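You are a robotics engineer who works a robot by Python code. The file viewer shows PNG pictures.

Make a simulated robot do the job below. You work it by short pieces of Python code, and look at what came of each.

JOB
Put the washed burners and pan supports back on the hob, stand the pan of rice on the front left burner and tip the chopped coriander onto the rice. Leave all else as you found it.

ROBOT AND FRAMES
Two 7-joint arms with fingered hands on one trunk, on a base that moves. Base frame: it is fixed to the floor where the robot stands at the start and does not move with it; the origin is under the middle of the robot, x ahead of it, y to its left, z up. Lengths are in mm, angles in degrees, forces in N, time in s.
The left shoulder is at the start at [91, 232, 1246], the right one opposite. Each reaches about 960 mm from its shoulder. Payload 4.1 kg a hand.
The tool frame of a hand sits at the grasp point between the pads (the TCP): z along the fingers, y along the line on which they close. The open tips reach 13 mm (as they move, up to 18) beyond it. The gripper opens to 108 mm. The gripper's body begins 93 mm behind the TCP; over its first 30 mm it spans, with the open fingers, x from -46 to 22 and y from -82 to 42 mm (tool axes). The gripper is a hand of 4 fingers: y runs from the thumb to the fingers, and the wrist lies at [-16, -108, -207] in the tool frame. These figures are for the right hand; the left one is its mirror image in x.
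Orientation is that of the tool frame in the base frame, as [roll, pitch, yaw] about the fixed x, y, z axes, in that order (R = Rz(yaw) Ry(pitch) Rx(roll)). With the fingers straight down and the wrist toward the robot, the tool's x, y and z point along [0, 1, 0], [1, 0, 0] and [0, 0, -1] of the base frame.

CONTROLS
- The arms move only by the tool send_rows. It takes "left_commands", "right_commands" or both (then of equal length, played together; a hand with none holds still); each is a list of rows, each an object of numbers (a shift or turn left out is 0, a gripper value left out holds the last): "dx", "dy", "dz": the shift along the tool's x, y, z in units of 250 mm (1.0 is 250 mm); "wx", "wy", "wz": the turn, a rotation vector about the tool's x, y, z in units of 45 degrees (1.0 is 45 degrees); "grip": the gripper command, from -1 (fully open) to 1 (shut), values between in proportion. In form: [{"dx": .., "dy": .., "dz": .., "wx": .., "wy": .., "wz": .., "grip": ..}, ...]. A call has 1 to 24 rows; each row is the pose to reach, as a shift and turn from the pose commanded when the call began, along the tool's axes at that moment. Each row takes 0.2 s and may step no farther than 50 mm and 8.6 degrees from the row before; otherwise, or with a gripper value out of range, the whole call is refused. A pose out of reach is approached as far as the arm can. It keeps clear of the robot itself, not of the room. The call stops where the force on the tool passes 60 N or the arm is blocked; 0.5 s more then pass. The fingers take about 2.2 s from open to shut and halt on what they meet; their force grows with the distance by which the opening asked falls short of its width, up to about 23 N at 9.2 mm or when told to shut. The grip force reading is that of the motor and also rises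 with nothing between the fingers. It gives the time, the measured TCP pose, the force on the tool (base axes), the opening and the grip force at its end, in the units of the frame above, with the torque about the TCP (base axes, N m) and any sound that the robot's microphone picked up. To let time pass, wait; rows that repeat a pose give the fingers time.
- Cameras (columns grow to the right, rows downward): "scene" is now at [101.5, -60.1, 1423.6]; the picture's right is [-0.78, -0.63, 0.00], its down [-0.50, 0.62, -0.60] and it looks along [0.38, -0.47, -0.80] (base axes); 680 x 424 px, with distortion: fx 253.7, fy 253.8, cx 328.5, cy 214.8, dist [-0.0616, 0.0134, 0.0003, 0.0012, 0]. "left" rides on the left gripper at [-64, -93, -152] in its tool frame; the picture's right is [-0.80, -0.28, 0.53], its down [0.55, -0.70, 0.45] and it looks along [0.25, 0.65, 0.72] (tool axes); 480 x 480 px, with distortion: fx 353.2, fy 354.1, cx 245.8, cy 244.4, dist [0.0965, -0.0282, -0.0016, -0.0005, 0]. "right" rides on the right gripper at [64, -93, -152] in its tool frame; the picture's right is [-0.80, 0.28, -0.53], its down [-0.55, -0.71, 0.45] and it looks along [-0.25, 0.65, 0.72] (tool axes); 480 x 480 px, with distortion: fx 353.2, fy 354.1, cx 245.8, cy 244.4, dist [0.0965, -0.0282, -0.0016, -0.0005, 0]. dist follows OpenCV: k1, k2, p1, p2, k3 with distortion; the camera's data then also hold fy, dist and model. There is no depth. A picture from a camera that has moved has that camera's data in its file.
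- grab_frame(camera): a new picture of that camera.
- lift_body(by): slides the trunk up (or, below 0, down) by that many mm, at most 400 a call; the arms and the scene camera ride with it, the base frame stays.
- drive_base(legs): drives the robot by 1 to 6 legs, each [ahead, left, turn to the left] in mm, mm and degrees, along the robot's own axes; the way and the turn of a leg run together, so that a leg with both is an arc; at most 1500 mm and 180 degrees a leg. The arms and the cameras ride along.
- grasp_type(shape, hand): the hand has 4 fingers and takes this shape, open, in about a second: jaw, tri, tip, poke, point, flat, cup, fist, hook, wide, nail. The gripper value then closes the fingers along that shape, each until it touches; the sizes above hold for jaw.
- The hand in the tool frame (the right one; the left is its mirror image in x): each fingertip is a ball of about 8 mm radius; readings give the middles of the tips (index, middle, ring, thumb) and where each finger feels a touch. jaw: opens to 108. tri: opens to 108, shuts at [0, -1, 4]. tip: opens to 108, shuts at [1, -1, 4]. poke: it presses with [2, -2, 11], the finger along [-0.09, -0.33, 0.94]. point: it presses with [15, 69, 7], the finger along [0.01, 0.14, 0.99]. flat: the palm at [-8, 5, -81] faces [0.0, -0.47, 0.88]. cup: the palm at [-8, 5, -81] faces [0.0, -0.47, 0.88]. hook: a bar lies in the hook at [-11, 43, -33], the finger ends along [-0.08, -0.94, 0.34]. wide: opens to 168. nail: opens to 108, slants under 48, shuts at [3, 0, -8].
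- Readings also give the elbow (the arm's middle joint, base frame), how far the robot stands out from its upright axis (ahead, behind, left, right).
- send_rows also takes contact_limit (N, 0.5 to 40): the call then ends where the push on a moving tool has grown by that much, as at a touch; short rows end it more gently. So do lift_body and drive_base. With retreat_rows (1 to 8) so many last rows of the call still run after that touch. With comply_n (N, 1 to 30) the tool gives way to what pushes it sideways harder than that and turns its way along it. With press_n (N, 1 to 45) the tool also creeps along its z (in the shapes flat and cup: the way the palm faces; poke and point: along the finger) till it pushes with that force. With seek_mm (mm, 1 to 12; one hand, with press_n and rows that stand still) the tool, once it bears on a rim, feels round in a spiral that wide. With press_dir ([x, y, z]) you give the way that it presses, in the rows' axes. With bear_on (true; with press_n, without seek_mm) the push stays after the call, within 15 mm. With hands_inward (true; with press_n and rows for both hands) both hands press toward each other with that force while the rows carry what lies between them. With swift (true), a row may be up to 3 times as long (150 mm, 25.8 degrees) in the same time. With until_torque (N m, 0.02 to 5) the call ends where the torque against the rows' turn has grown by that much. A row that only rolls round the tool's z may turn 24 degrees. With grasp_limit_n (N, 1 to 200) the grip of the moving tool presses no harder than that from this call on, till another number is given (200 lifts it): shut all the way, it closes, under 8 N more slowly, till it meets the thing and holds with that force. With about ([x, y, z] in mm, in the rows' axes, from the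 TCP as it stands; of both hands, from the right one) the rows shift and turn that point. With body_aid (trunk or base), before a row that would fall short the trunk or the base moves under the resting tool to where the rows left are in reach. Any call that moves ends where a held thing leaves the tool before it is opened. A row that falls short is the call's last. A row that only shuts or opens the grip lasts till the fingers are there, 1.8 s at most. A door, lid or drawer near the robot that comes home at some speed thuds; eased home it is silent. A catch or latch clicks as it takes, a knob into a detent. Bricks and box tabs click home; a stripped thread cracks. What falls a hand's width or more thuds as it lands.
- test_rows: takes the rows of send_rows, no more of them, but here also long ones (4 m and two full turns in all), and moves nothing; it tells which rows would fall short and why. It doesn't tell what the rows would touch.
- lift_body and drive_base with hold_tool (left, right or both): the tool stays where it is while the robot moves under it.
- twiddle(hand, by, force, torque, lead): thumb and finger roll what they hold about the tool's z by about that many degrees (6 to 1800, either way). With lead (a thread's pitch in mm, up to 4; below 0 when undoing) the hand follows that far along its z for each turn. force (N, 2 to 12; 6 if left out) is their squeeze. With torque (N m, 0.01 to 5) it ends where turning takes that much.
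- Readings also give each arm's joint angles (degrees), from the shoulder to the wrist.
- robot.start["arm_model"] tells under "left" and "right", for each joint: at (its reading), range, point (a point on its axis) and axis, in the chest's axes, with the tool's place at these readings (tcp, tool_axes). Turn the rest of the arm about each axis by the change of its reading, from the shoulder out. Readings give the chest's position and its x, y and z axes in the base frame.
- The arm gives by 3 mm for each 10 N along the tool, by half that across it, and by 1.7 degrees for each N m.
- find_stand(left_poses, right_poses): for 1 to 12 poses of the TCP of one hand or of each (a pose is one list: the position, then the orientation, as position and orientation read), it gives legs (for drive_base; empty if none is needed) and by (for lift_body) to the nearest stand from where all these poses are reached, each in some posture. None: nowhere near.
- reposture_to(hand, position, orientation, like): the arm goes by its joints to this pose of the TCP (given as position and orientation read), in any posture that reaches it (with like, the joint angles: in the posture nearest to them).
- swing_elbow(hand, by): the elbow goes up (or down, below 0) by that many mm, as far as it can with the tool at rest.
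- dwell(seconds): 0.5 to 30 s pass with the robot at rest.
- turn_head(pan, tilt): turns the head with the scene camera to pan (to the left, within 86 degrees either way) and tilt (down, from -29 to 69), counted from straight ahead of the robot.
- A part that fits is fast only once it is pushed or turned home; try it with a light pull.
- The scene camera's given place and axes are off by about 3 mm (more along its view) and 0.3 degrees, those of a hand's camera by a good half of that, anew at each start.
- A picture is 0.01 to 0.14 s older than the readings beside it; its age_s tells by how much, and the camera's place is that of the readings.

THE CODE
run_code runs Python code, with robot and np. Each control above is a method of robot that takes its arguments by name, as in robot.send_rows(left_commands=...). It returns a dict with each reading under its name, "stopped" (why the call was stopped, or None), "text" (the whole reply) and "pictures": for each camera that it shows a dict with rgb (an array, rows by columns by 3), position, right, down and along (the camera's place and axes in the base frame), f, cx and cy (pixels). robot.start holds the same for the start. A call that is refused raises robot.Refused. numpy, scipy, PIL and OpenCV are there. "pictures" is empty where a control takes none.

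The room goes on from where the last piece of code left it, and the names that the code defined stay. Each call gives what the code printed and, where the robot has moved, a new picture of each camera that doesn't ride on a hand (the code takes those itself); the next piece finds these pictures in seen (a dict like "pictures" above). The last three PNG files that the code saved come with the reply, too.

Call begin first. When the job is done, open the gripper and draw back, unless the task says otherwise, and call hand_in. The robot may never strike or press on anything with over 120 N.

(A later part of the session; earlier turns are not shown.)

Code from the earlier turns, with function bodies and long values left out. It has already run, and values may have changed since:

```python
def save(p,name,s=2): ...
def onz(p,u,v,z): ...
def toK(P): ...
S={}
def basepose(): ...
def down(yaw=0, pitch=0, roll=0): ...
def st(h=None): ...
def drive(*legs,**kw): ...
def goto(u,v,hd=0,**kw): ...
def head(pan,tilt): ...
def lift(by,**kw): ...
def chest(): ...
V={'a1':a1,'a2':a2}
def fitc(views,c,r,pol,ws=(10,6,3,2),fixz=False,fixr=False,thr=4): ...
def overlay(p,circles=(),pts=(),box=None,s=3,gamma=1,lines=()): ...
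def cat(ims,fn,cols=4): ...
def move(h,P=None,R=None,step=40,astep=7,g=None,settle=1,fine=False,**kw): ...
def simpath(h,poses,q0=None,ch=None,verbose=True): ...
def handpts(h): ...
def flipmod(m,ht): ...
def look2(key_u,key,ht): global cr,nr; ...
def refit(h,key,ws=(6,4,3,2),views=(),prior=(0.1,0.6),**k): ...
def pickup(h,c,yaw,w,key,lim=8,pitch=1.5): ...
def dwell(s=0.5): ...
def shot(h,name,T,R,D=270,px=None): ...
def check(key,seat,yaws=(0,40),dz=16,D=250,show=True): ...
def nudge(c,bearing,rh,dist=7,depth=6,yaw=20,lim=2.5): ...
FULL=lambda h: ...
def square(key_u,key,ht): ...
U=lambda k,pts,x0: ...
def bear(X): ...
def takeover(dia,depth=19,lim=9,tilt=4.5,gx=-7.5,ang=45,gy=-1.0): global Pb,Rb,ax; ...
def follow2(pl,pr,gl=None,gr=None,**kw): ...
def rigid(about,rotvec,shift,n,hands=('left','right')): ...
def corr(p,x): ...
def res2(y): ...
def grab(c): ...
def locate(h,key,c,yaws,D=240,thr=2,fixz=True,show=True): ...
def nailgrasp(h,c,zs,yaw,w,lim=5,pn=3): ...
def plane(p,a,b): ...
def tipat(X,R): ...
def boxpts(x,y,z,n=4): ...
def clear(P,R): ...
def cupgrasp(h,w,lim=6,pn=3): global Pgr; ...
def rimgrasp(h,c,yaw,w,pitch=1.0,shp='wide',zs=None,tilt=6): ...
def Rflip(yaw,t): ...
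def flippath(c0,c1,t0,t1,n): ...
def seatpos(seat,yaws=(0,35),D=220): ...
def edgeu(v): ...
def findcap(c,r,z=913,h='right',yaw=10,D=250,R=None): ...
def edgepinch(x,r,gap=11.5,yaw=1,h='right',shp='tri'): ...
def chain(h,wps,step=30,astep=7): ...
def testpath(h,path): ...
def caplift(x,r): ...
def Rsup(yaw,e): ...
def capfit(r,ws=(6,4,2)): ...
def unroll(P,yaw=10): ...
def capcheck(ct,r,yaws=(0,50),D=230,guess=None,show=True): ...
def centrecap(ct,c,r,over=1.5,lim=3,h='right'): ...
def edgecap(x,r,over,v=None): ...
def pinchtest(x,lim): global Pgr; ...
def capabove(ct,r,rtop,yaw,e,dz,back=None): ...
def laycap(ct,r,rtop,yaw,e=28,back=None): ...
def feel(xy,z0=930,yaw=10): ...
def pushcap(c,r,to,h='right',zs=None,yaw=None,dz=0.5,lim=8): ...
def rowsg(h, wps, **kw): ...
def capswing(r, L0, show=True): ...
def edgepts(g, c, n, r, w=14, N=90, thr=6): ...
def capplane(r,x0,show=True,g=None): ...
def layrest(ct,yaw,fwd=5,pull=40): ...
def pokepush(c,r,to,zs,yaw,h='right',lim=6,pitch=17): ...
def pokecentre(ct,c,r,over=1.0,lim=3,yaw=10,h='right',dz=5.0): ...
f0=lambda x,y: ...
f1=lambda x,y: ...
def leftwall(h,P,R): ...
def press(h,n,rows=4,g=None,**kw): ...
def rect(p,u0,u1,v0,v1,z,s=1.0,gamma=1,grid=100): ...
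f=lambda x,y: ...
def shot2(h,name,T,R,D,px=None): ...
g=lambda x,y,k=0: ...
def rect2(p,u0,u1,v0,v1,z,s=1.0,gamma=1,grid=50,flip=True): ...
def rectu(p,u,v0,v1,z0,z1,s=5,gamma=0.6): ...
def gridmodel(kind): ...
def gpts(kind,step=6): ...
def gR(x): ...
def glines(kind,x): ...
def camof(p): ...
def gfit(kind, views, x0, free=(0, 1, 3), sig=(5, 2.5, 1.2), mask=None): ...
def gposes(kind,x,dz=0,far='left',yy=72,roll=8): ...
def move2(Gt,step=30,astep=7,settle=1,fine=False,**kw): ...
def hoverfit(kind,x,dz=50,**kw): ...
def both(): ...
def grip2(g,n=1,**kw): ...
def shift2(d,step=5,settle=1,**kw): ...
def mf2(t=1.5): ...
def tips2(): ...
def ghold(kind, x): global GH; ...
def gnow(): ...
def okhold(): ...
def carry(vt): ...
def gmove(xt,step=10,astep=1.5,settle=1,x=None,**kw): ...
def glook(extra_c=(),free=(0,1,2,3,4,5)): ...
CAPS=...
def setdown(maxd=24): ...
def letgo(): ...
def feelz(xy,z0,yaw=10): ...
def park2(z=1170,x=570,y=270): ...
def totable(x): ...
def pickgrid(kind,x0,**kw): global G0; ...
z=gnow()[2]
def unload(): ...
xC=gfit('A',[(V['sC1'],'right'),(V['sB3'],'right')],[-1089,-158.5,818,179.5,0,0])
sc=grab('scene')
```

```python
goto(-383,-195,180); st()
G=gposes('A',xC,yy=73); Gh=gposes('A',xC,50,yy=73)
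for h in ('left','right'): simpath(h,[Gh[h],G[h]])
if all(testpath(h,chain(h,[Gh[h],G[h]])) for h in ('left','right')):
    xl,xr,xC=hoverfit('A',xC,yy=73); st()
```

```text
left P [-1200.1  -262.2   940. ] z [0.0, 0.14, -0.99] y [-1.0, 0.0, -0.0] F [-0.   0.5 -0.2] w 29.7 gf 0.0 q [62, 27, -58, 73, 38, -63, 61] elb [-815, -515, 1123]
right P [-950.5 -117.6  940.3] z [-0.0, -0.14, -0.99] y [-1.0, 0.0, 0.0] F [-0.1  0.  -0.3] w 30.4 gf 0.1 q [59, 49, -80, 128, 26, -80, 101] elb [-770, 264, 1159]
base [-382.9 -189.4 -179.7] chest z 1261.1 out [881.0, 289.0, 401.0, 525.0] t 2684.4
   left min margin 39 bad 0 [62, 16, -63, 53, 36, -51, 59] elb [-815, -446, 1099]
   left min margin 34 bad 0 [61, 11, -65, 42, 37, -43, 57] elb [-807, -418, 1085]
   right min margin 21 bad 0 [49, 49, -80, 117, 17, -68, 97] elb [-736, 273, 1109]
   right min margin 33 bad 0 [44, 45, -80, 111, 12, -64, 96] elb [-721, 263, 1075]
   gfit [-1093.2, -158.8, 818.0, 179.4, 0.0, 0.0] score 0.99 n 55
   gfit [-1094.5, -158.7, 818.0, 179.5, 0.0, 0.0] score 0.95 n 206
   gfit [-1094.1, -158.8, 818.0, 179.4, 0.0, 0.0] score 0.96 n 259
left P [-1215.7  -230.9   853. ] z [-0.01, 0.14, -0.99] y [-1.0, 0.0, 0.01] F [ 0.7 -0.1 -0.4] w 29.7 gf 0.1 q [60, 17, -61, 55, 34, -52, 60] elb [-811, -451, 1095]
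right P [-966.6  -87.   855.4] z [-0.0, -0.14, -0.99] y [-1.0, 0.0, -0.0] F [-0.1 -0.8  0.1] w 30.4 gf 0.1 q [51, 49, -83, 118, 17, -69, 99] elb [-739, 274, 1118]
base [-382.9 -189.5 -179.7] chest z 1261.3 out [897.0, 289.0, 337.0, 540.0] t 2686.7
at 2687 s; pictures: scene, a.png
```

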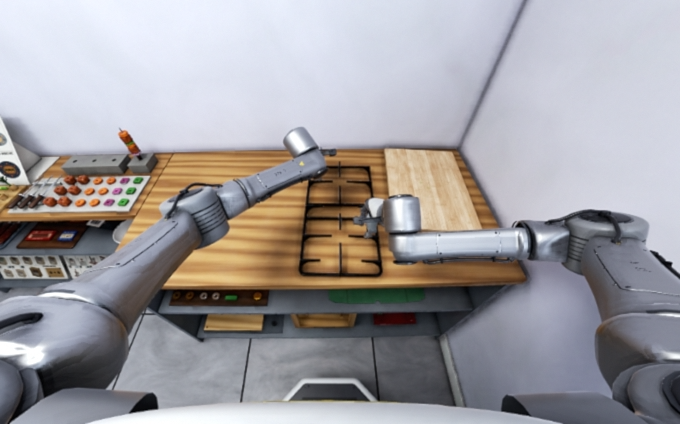

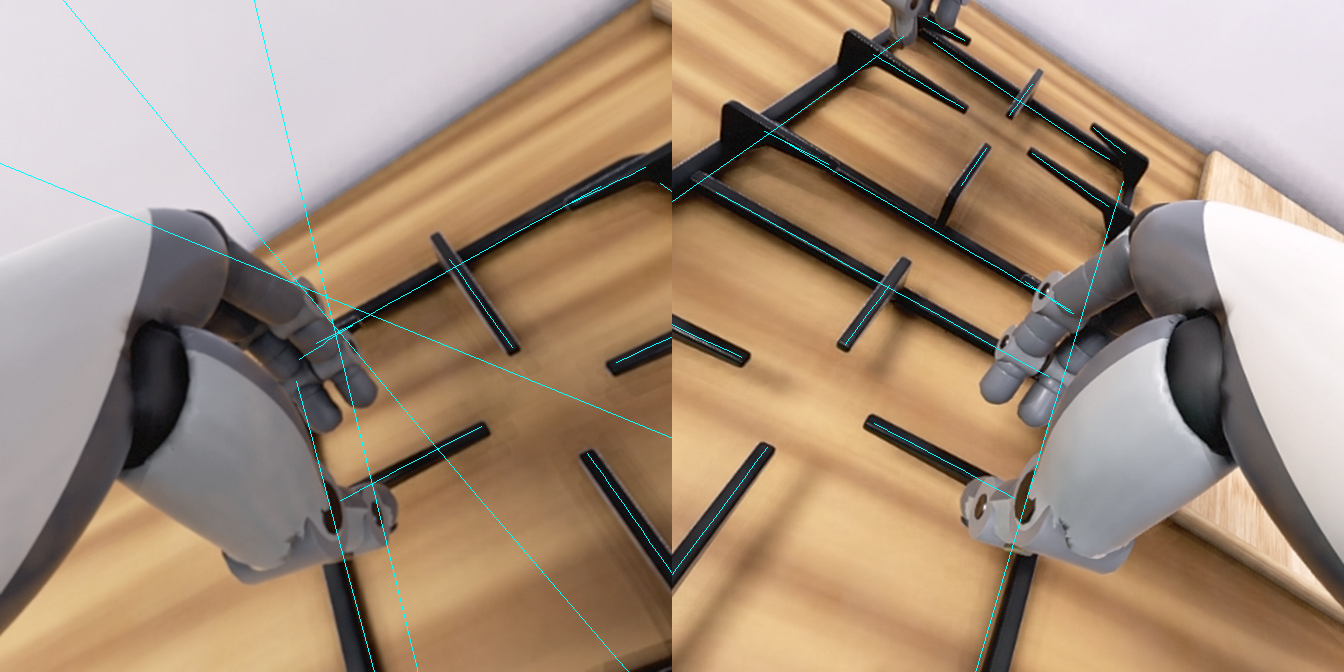

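```python
xC[0]=-1093.6
ok=pickgrid('A',xC,yy=73) and okhold()
if ok:
    r=lift(110); ok=(not r['stopped']) and okhold()
if ok:
    r=goto(-383,-450,180); ok=(not r['stopped']) and okhold()
if ok:
    ok=carry(-1560)
print(ok); st(); print(gnow())
```

```text
left w 29.7 gf 0.2 F [-0.8  0.4  0.2] tipsZ [800.6 797.1 858.3 799.8] touch None
right w 30.4 gf 0.1 F [-0.4 -0.1  0.5] tipsZ [802.3 799.5 860.7 801.4] touch None
left w 0.0 gf 23.4 F [ 1.6  0.5 -1. ] tipsZ [798.6 797.4 867.3 799.1] touch [[-8.3, 2.4, -3.9], None, None, [-1.2, -3.3, -2.9]]
right w 0.1 gf 23.1 F [ 3.1 -0.2 -0.9] tipsZ [800.  798.4 868.1 800.3] touch [[8.6, 2.9, -2.2], [-7.5, 1.1, -4.1], None, [1.2, -1.4, -3.4]]
mean F [ -1.7  -1.  -12.5] [  1.8   1.1 -13.1] w 0.0 0.1 [[-8.5, 2.7, -4.7], [7.8, 0.2, -2.5], None, [-1.1, -2.2, -3.8]] [[9.3, 3.6, -4.9], [-7.1, 1.6, -3.7], None, [0.6, -2.3, -3.7]]
[[[-7.8, 2.7, 4.0], [10.4, -2.1, 2.0], [-1.6, -5.7, 1.9]], [[10.6, 4.4, 3.9], [-9.6, -2.6, 2.0], [1.8, -3.0, 1.7]]]
mean F [ -1.4  -0.8 -12.5] [  1.5   0.7 -12.9] w 0.0 0.1 [[-8.6, 2.5, -4.7], [7.8, 0.1, -2.9], None, [-1.0, -3.2, -4.4]] [[9.4, 2.7, -5.2], [-8.0, 1.3, -4.6], None, [1.1, -2.5, -5.3]]
[[[-7.8, 2.7, 4.0], [10.4, -2.1, 2.0], [-1.6, -5.7, 1.9]], [[9.4, 3.0, 4.2], [-10.2, -3.1, 1.2], [1.4, -6.1, 2.1]]]
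   gfit [-1091.4, -160.4, 838.4, 179.4, -1.5, -2.2] score 0.93 n 225
('A', array([-3.5,  2.1, 18.2]), array([-0.9, -1.5, -2.2]))
   Fz [-12.1 -12.6] w [0.0, 0.1] base [-382.9 -189.5 -179.6]
   Fz [-11.8 -12.5] w [0.0, 0.1] base [-382.8 -189.6 -179.6]
   Fz [-12.7 -13.2] w [0.0, 0.1] base [-384.6 -446.2 -179.4]
   Fz [-12.  -13.1] w [0.0, 0.1] base [-384.5 -446.  -179.4]
   Fz [-13.2 -13.1] w [0.0, 0.1] base [-384.5 -446.  -179.4]
   Fz [-13.5 -12.2] w [0.0, 0.1] base [-224.3 -452.6 -180.2]
   Fz [-13.  -12.9] w [0.0, 0.1] base [-234.5 -747.5 -180.2]
   Fz [-11.9 -12.9] w [0.0, 0.1] base [-235.2 -746.2  -89.9]
   Fz [-13.  -13.1] w [0.0, 0.1] base [-231.7 -748.3   -1.2]
   Fz [-13.  -13.2] w [0.0, 0.1] base [ -229.  -1552.4     0.4]
True
left P [  589.1 -1512.1  1019.1] z [-0.0, -0.14, -0.99] y [1.0, -0.0, -0.0] F [  0.2  -0.7 -13. ] w 0.0 gf 22.8 q [61, 22, -59, 69, 34, -61, 62] elb [203, -1255, 1219]
right P [  337.  -1657.1  1019.5] z [0.01, 0.14, -0.99] y [1.0, -0.01, 0.0] F [ -0.3  -0.8 -13.2] w 0.1 gf 23.3 q [54, 52, -80, 128, 21, -75, 100] elb [130, -2028, 1255]
base [ -229.  -1552.4     0.4] chest z 1372.1 out [863.0, 289.0, 372.0, 551.0] t 2728.3
[  459.6 -1582.5  1037.5    -0.5    -1.5    -2.2]
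at 2728 s; pictures: scene, a.png
```

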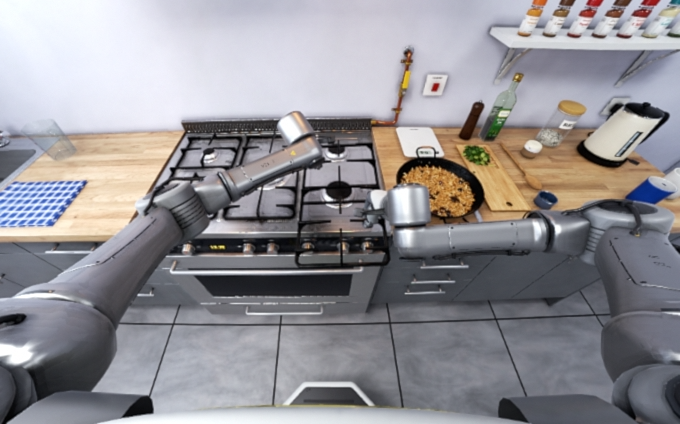

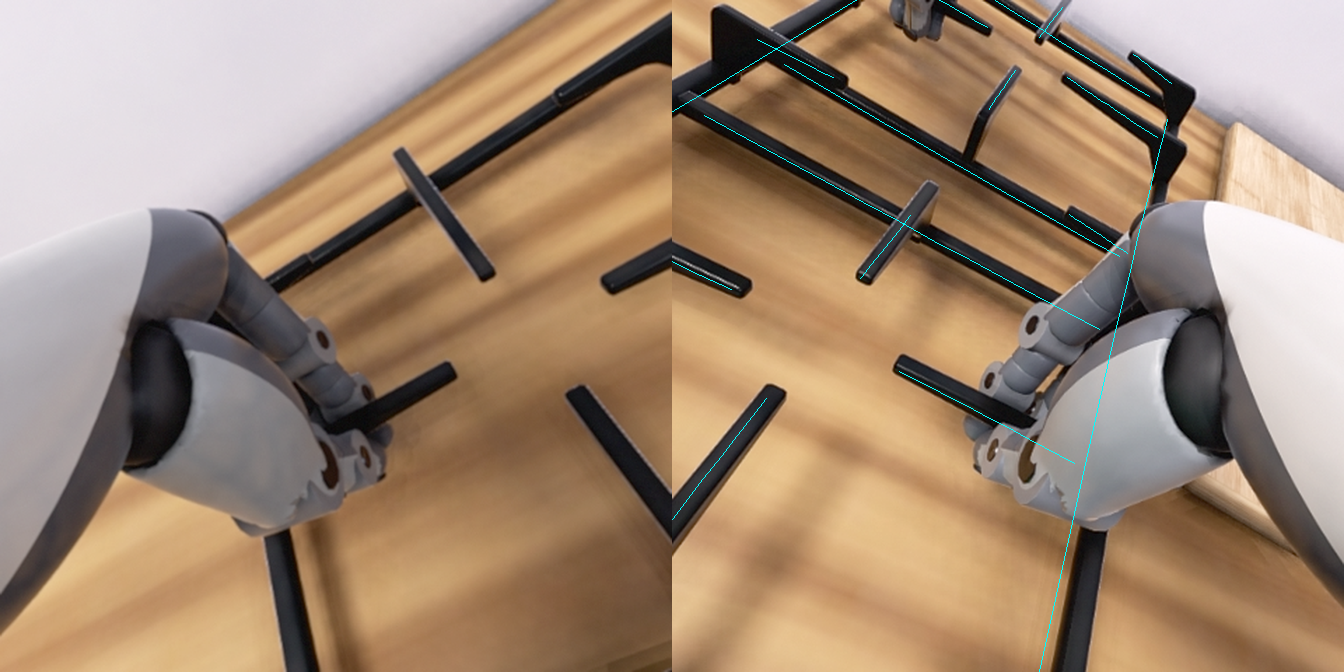

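```python
goto(8,-1570,1.2); okhold(); x=gnow(); print(x)
xt=np.array([695,-1581.8,938+50,1.3,x[4],x[5]]); gmove(xt,step=15); dwell(0.8)
x=glook(list(CAPS.values())); print(gnow())
for k,g_ in (('BR',V['gl']),('FR',V['gr'])):
    xc,e,n_=fitc([g_],CAPS[k][:3],CAPS[k][3],1,(8,4,2),fixz=True,thr=4); print(k,xc,e,n_)
```

```text
Fz [-12.6 -12.9] w [0.0, 0.1] base [    6.4 -1571.4     1. ]
[  696.2 -1593.4  1037.      0.1    -1.5    -2.2]
   gfit [698.1, -1578.7, 993.7, 1.8, -1.7, -3.7] score 0.94 n 221
[  694.7 -1580.7   988.9     1.3    -1.5    -2.2]
BR [  820.  -1580.    919.5    36.9] 0.12 84
FR [  572.  -1583.6   920.5    49. ] 0.12 69
at 2734 s; pictures: scene, a.png
```

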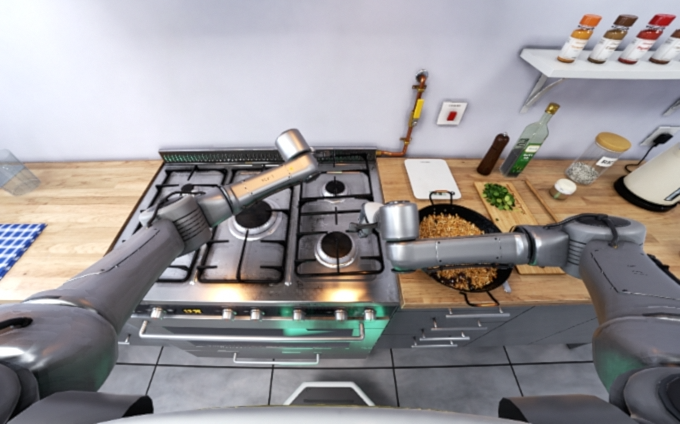

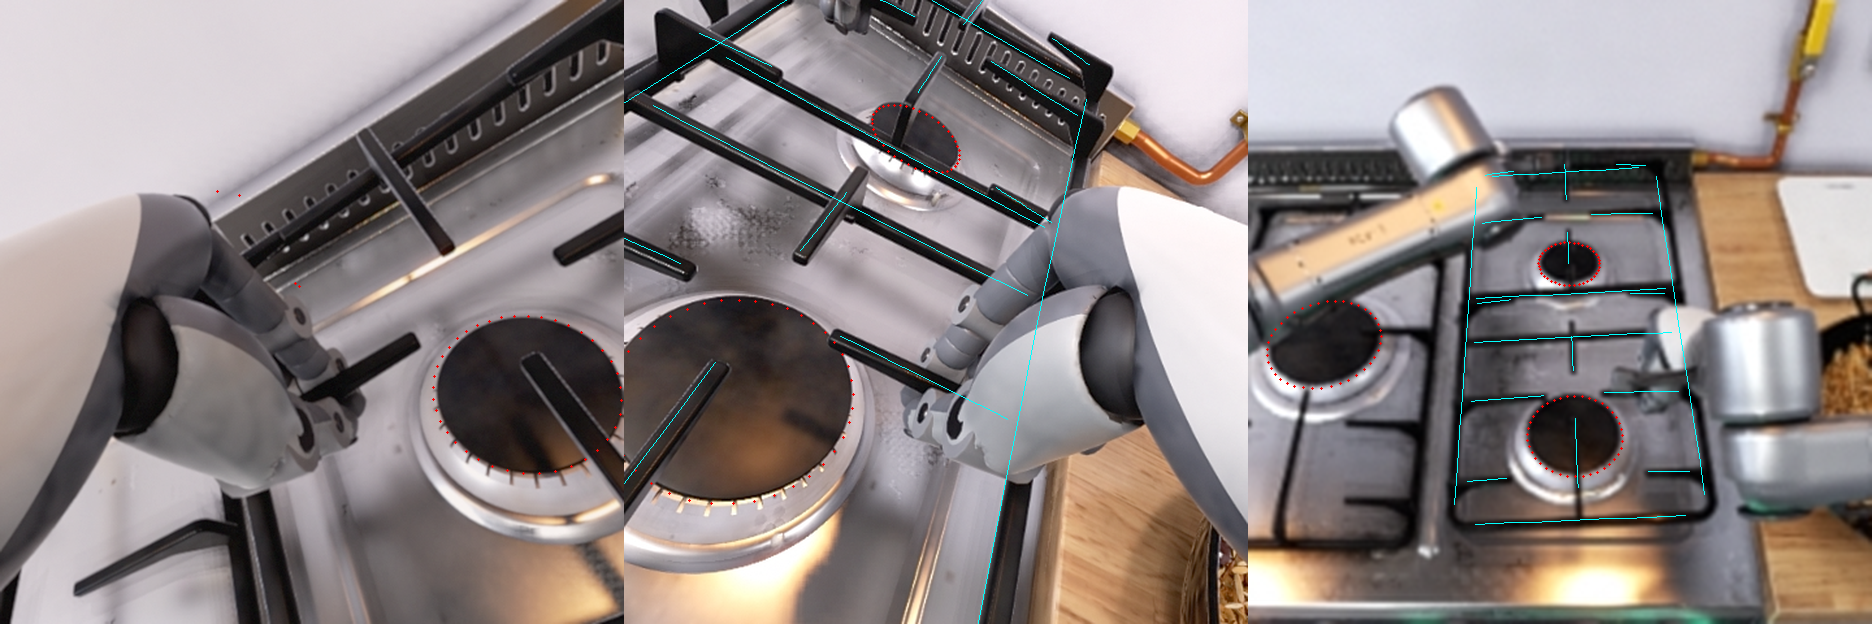

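```python
ghold('A',np.array([697,-1579.5,991,1.6,-1.7,-3.2]))
r=gmove(np.array([695,-1581.8,938+22,1.3,0,0]),step=5,astep=0.8,contact_limit=5); both(); dwell(0.8)
x=glook(list(CAPS.values())); print(gnow())
z=gnow()[2]
cat([rect2(V['gl'],760,880,-1640,-1520,z-1.5,4,gamma=0.7,grid=20,flip=False),rect2(V['gr'],510,630,-1645,-1525,z-1.5,4,gamma=0.7,grid=20,flip=False)],'b.png')
```

```text
left w 0.0 gf 22.8 F [ -0.8  -0.1 -12.2] tipsZ [ 935.9  937.5 1008.   937.8] touch [[-6.9, 0.8, -3.2], [6.3, 0.2, -3.1], None, [-1.0, -2.7, -3.7]]
right w 0.1 gf 23.4 F [  0.4  -0.6 -13.3] tipsZ [ 937.1  936.4 1003.5  937. ] touch [None, [-6.6, 1.0, -4.3], None, [0.7, -1.2, -1.1]]
   gfit [692.8, -1583.7, 961.1, 1.7, -1.1, -1.5] score 0.96 n 221
[  694.  -1581.5   960.      1.3     0.      0. ]
at 2737 s; pictures: scene, a.png, b.png
```

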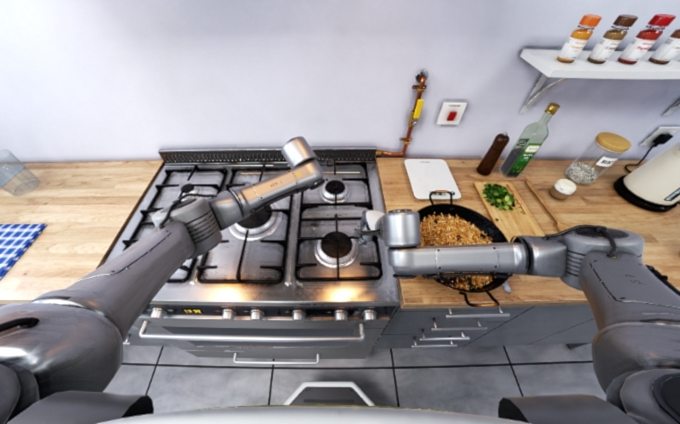

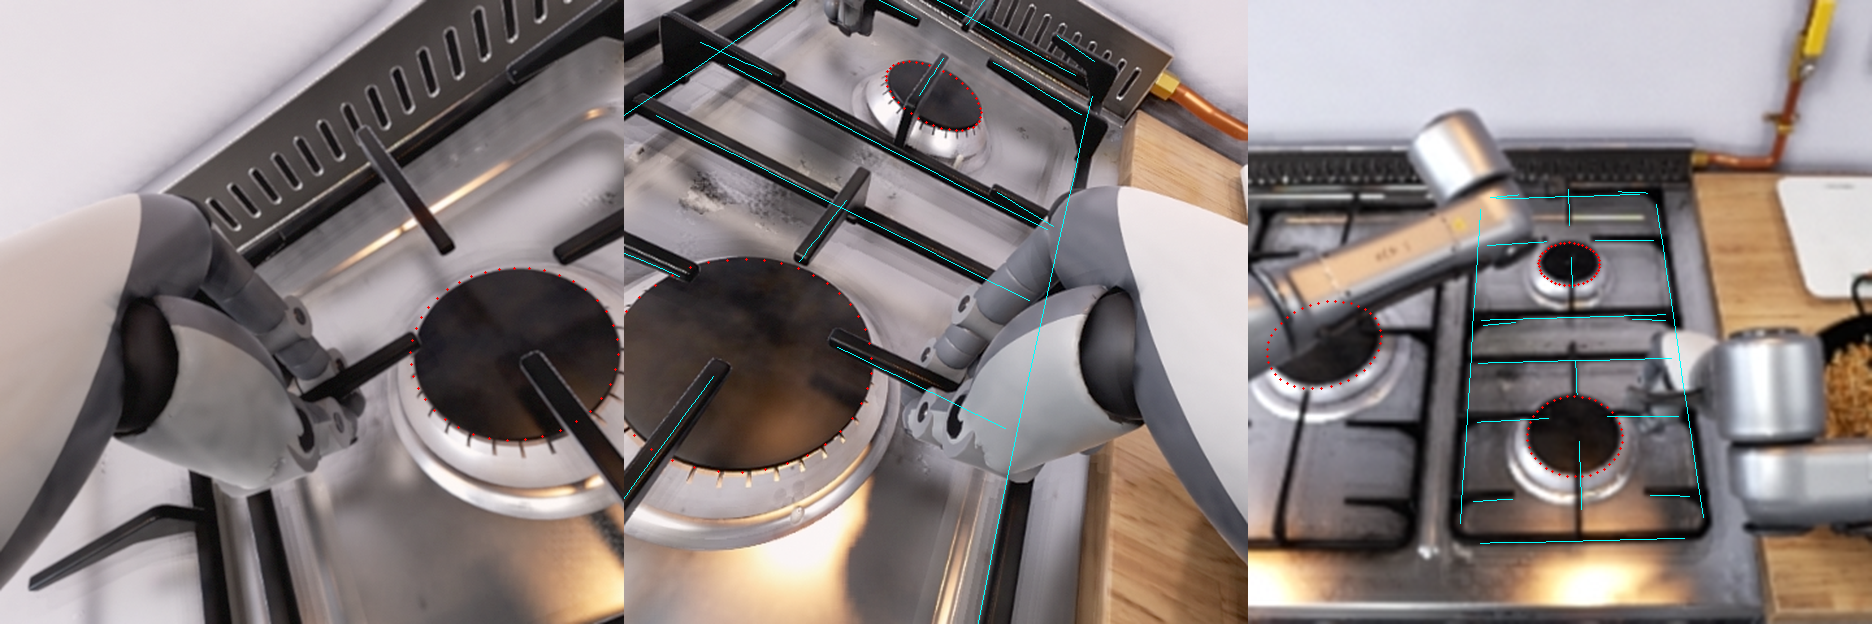

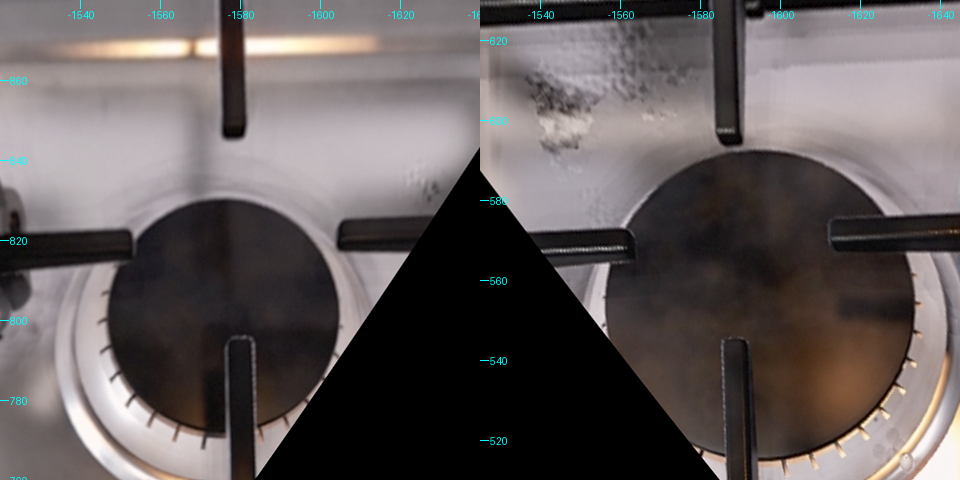

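```python
ghold('A',np.array([695.8,-1583.9,960.5,2.1,-0.8,-1.0]))
r=gmove(np.array([695,-1581.7,938+10,1.15,0,0]),step=3,astep=0.5,contact_limit=5); both()
r=shift2([0,0,-14],step=1.5,contact_limit=5); both(); dwell(0.8); z=gnow()[2]; print(gnow())
gl,gr=grab('left'),grab('right')
for k,g_ in (('BR',gl),('FR',gr)):
    xc,e,n_=fitc([g_],CAPS[k][:3],CAPS[k][3],1,(8,4,2),fixz=True,thr=4); print(k,xc,e,n_)
cat([rect2(gl,760,880,-1640,-1520,z-1.5,4,gamma=0.7,grid=20,flip=False),rect2(gr,510,630,-1645,-1525,z-1.5,4,gamma=0.7,grid=20,flip=False)],'b.png')
```

```text
left w 0.0 gf 23.1 F [ -0.8  -1.2 -12.7] tipsZ [923.7 925.7 996.6 925.8] touch [[-7.0, 0.7, -2.6], [7.0, 0.0, -2.9], None, [-1.2, -3.2, -2.7]]
right w 0.1 gf 23.5 F [  1.2   0.5 -12.9] tipsZ [925.9 925.4 991.7 925.9] touch [None, [-7.0, 1.7, -4.1], None, [2.2, -0.8, -1.0]]
   STOPPED: stopped in row 8 (left hand): the force on the tool changed by as much as was asked; the commanded pose now li
left w 0.0 gf 23.0 F [ -0.9  -0.6 -11.9] tipsZ [917.1 918.7 989.7 918.9] touch [[-7.6, 1.8, -4.3], [7.7, 0.0, -3.6], None, [-2.1, -3.4, -2.3]]
right w 0.1 gf 23.0 F [ -0.3   0.6 -11.3] tipsZ [917.1 915.2 982.9 917.1] touch [None, [-5.4, 1.7, -4.5], None, [2.3, -0.3, -0.8]]
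[  695.4 -1582.3   940.9     1.1     0.      0. ]
BR [  818.9 -1580.6   919.5    37.2] 0.18 76
FR [  570.8 -1584.9   920.5    48.7] 0.18 70
at 2742 s; pictures: scene, b.png
```

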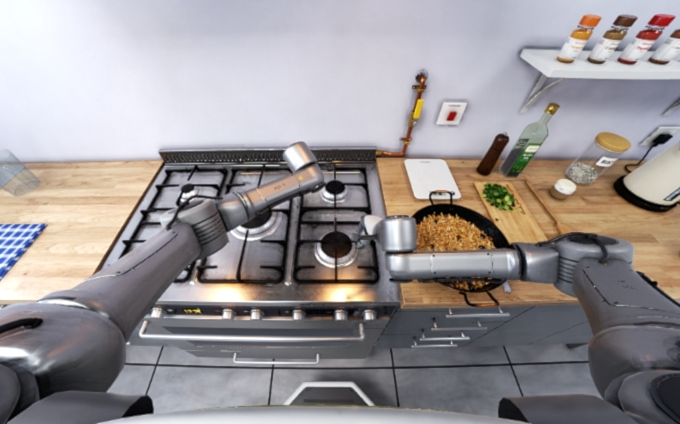

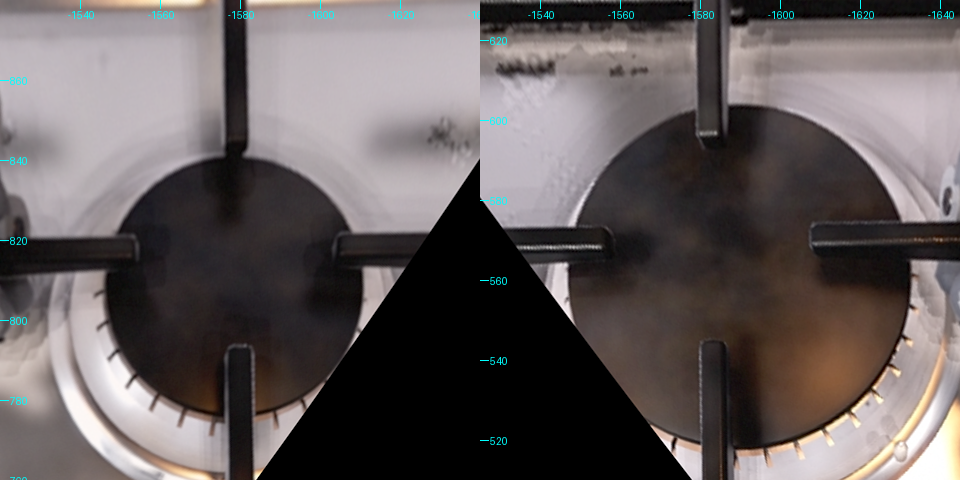

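```python
shift2([0,-0.8,0],step=2)
if unload() and letgo():
    dwell(0.6); gl,gr=grab('left'),grab('right')
    cat([rect2(gl,760,880,-1640,-1520,936.5,4,gamma=0.7,grid=20,flip=False),rect2(gr,510,630,-1645,-1525,936.5,4,gamma=0.7,grid=20,flip=False)],'b.png')
    for k,g_ in (('BR',gl),('FR',gr)):
        xc,e,n_=fitc([g_],CAPS[k][:3],CAPS[k][3],1,(6,3,2),fixz=True,thr=4); print(k,xc,e,n_)
    shift2([0,0,60],step=20); park2(z=1200,x=570,y=300); goto(-20,-1300,0); dwell(); V['hob2']=grab('scene')
    rect(V['hob2'],330,1020,-1800,-800,905,1.3).save('a.png')
```

```text
z 940.8 [array([ 1. , -0.6, -9.3]), array([-0.2,  1.8, -8.6])]
   z 941.2 [array([ 2.2, -0.1, -6.5]), array([ 0.4,  1.7, -5.6])]
   z 940.1 [array([ 0.9,  2.1, -2.6]), array([ 1.2,  1.4, -3.5])]
   z 939.6 [array([ 2.7,  0.5, -0.6]), array([ 1.8,  1.5, -0.9])]
left w 28.6 gf 0.0 F [ 0.1  0.5 -0.9] tipsZ [914.1 913.7 978.5 917.7] touch None
right w 29.9 gf 0.0 F [0.4 0.1 0.3] tipsZ [915.7 912.4 971.4 916.8] touch None
   off by [5.3 5.8]
BR [  819.3 -1579.6   919.5    37. ] 0.15 79
FR [  571.6 -1584.4   920.5    48.5] 0.14 83
at 2768 s; pictures: scene, b.png, a.png
```

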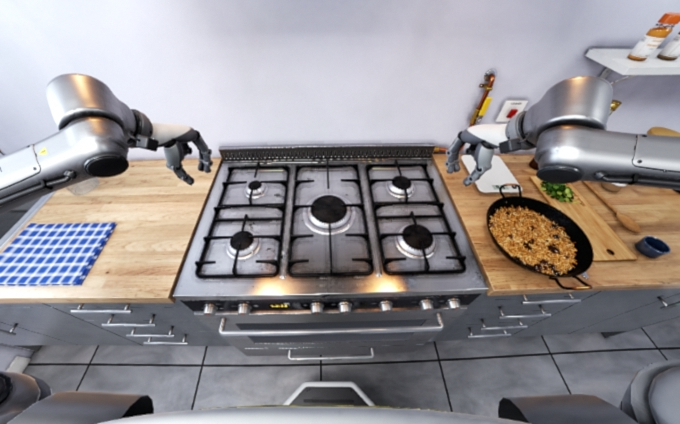

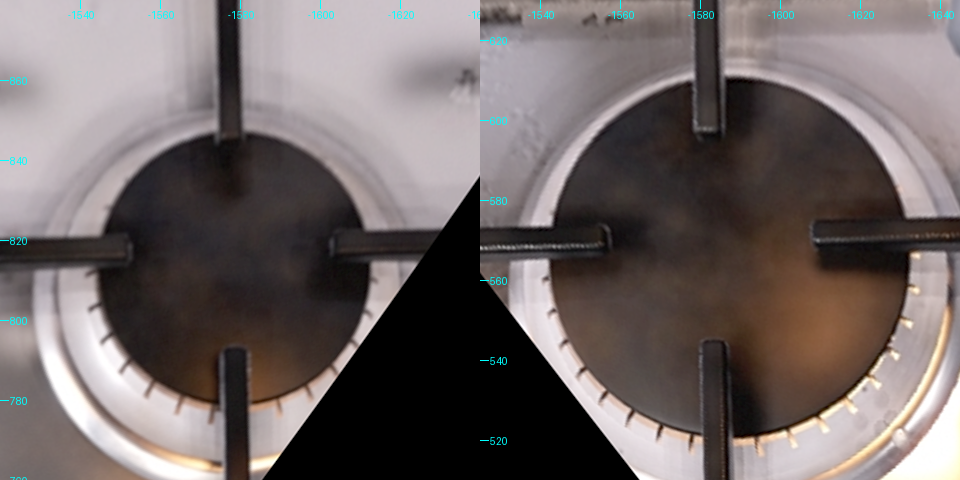

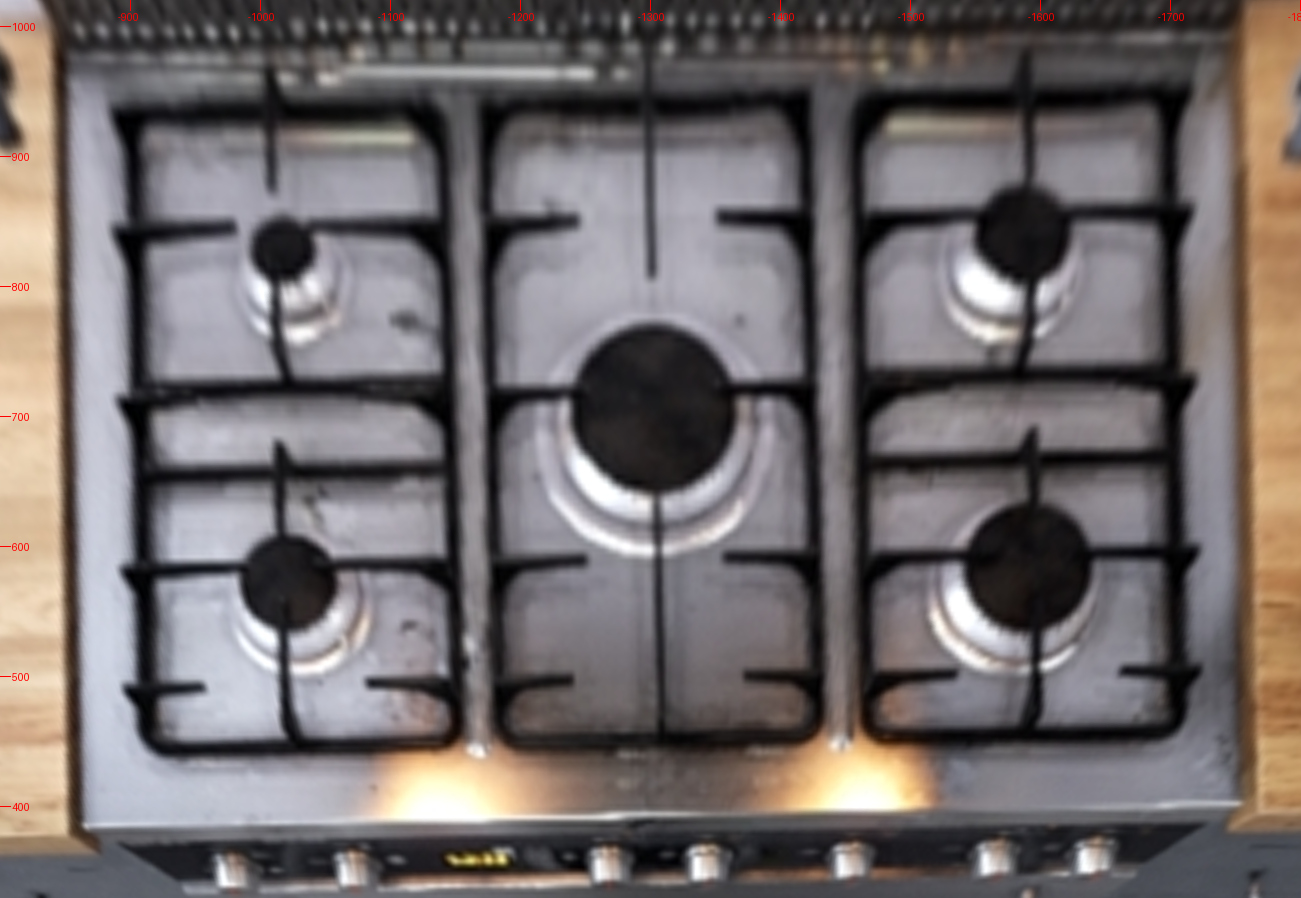

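```python
goto(-50,-2030,0); head(0,52); dwell(); V['pan1']=grab('scene'); st()
save(V['pan1'],'a.png'); rect(V['pan1'],300,1050,-2600,-1700,915,1.4).save('b.png')
```

```text
left P [  517.2 -1727.8  1202.3] z [-0.0, 0.01, -1.0] y [0.94, -0.34, -0.0] F [ 0.1 -0.7  0.1] w 28.7 gf 0.1 q [39, 78, -32, 133, 64, -70, 44] elb [185, -1441, 1340]
right P [  514.4 -2330.8  1198.7] z [0.01, -0.0, -1.0] y [0.94, 0.34, 0.01] F [ 0.3 -0.   0.8] w 29.9 gf 0.1 q [67, 91, -71, 134, 62, -50, 53] elb [166, -2618, 1448]
base [  -53.1 -2026.     -0.2] chest z 1372.1 out [634.0, 289.0, 664.0, 669.0] t 2773.9
at 2774 s; pictures: scene, a.png, b.png
```

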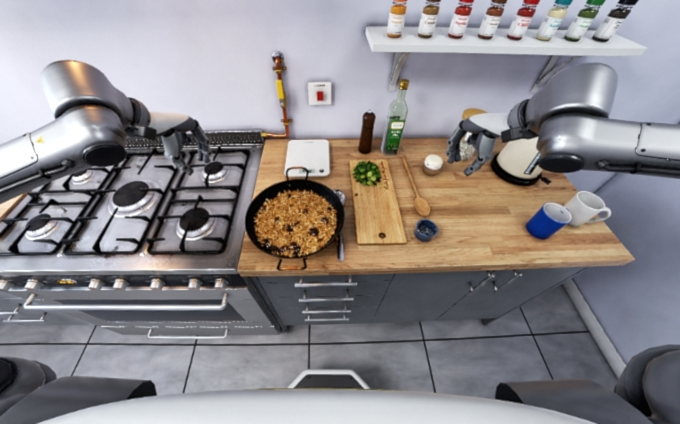

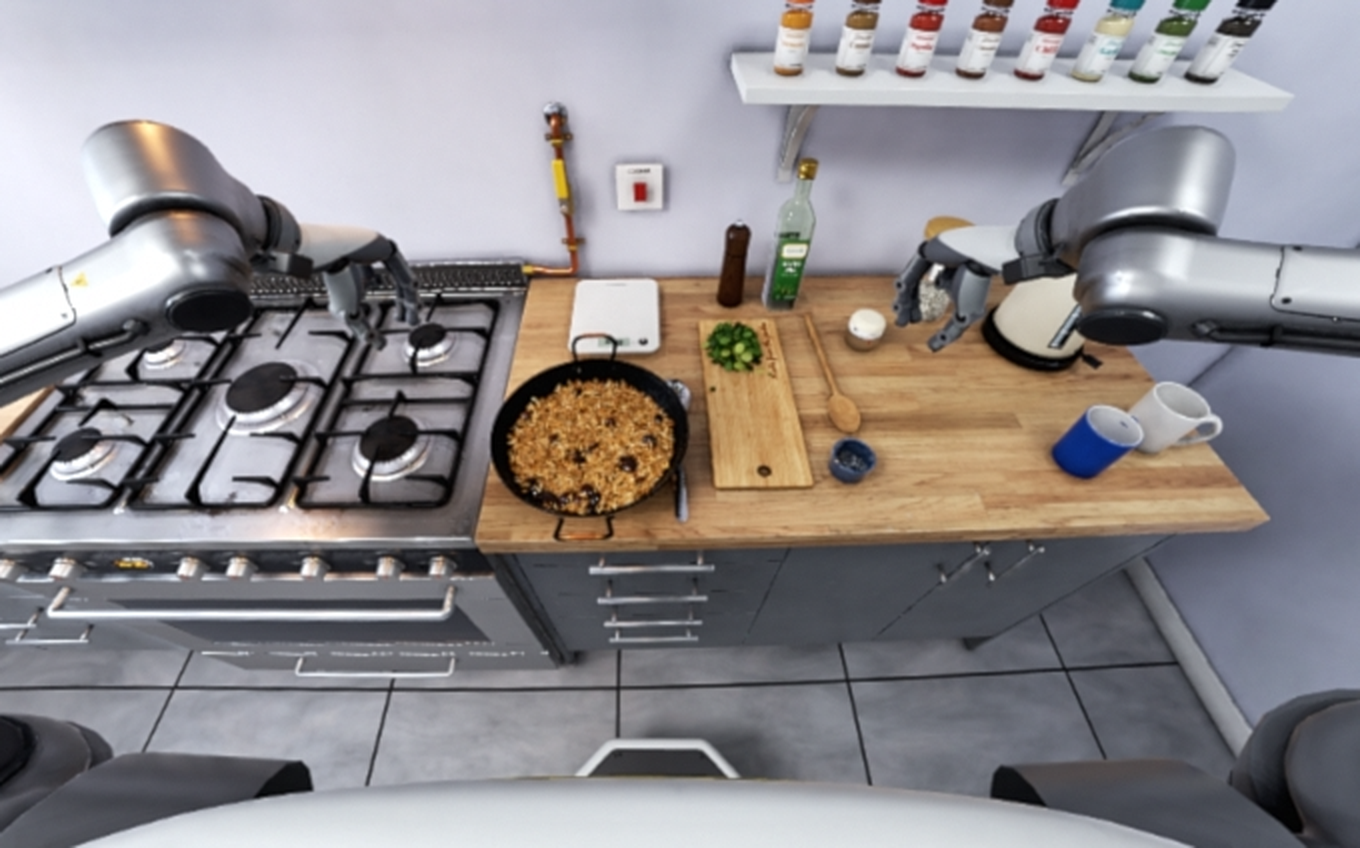

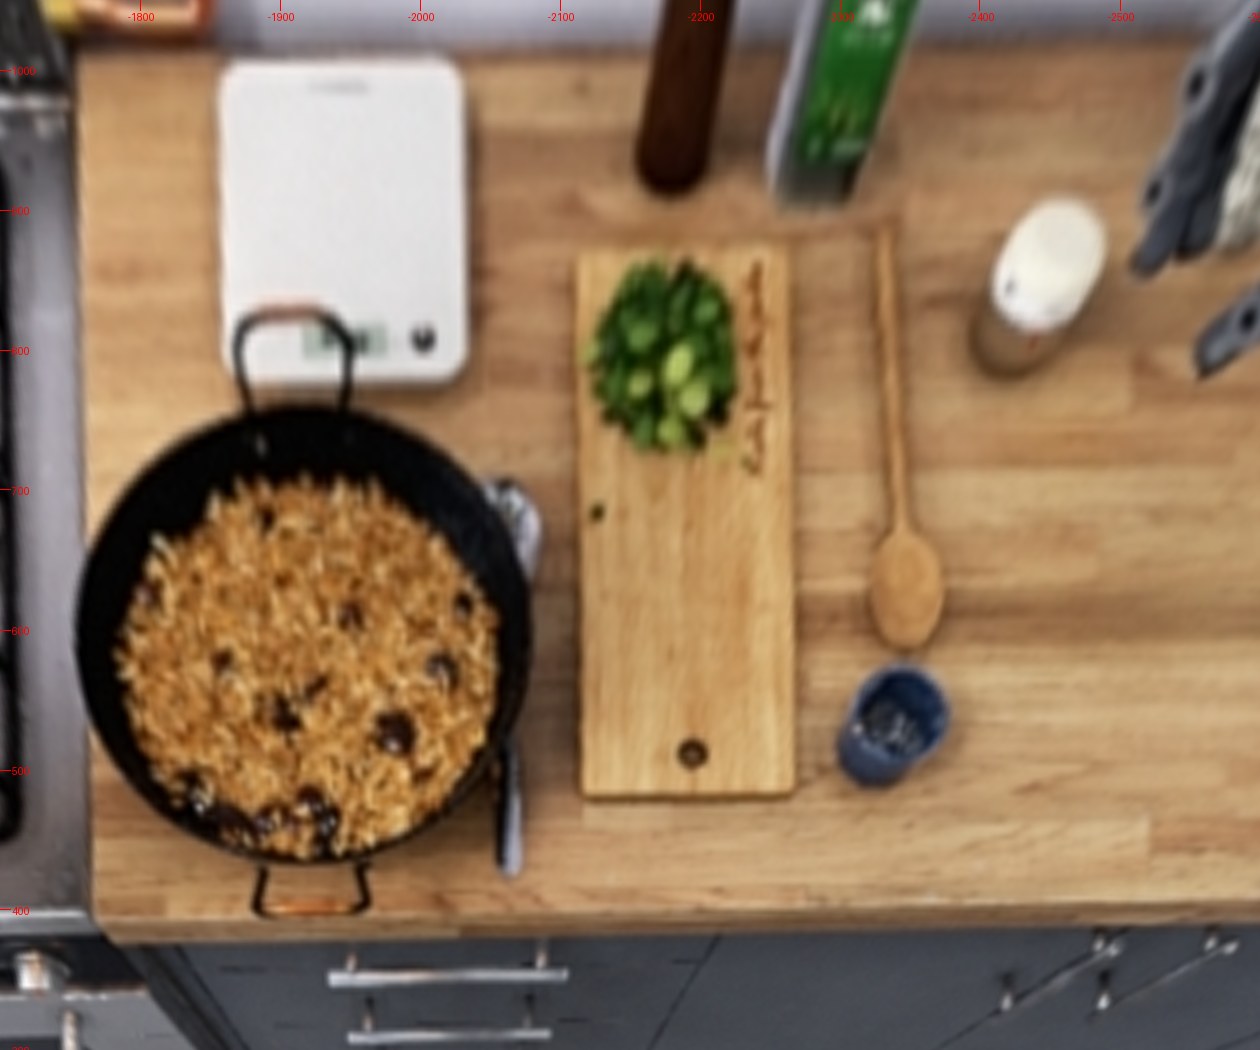

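```python
goto(-120,-1950,0)
shot2('left','p1',[400,-1925,975],down(-20,5),300,(350,240))
shot2('left','p2',[740,-1915,975],down(-10,5),320,(350,240))
move('left',[480,-1680,1150],down(-20))
shot2('right','p3',[400,-1925,975],down(20,5),300,(130,240))
shot2('right','p4',[740,-1915,975],down(20,5),320,(130,240))
shot2('right','b1',[790,-2180,930],down(10,10),300,(130,240))
shot2('right','b2',[520,-2190,925],down(10,10),300,(130,240))
cat([overlay(V[k],s=1.3,gamma=0.7) for k in ('p1','p3','b1','p2','p4','b2') if k in V],'a.png',3)
```

```text
left P [  345.3 -1839.7  1068.7] z [0.08, -0.03, -1.0] y [0.94, -0.34, 0.08] F [-0.8 -1.   0.2] w 28.7 gf 0.1 q [13, 17, -35, 143, 5, -104, 28] elb [64, -1624, 1012]
left P [  659.6 -1840.9  1082.6] z [0.09, -0.02, -1.0] y [0.98, -0.18, 0.09] F [ 0.8  0.4 -0.6] w 28.7 gf 0.0 q [44, 13, -23, 87, 14, -80, 26] elb [255, -1677, 1126]
right P [  351.1 -2013.3  1070.9] z [0.08, 0.03, -1.0] y [0.94, 0.34, 0.08] F [ 0.9  0.5 -0.2] w 29.9 gf 0.0 q [80, 52, -110, 144, 13, -75, 110] elb [294, -2388, 1380]
right P [  681.8 -2013.6  1087.9] z [0.09, 0.03, -1.0] y [0.94, 0.34, 0.09] F [-0.4 -0.7 -0.2] w 29.9 gf 0.1 q [92, 38, -111, 84, 49, -31, 80] elb [341, -2288, 1430]
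right P [  717.9 -2262.2  1017. ] z [0.17, 0.03, -0.99] y [0.97, 0.17, 0.17] F [-0.2 -0.2  0. ] w 29.9 gf 0.0 q [75, 53, -106, 72, 38, -17, 77] elb [286, -2402, 1354]
right P [  449.  -2274.1  1012.1] z [0.17, 0.03, -0.98] y [0.97, 0.17, 0.17] F [-0.   0.5  0.4] w 29.9 gf 0.0 q [52, 82, -93, 123, -2, -39, 99] elb [116, -2541, 1363]
at 2796 s; pictures: scene, a.png
```

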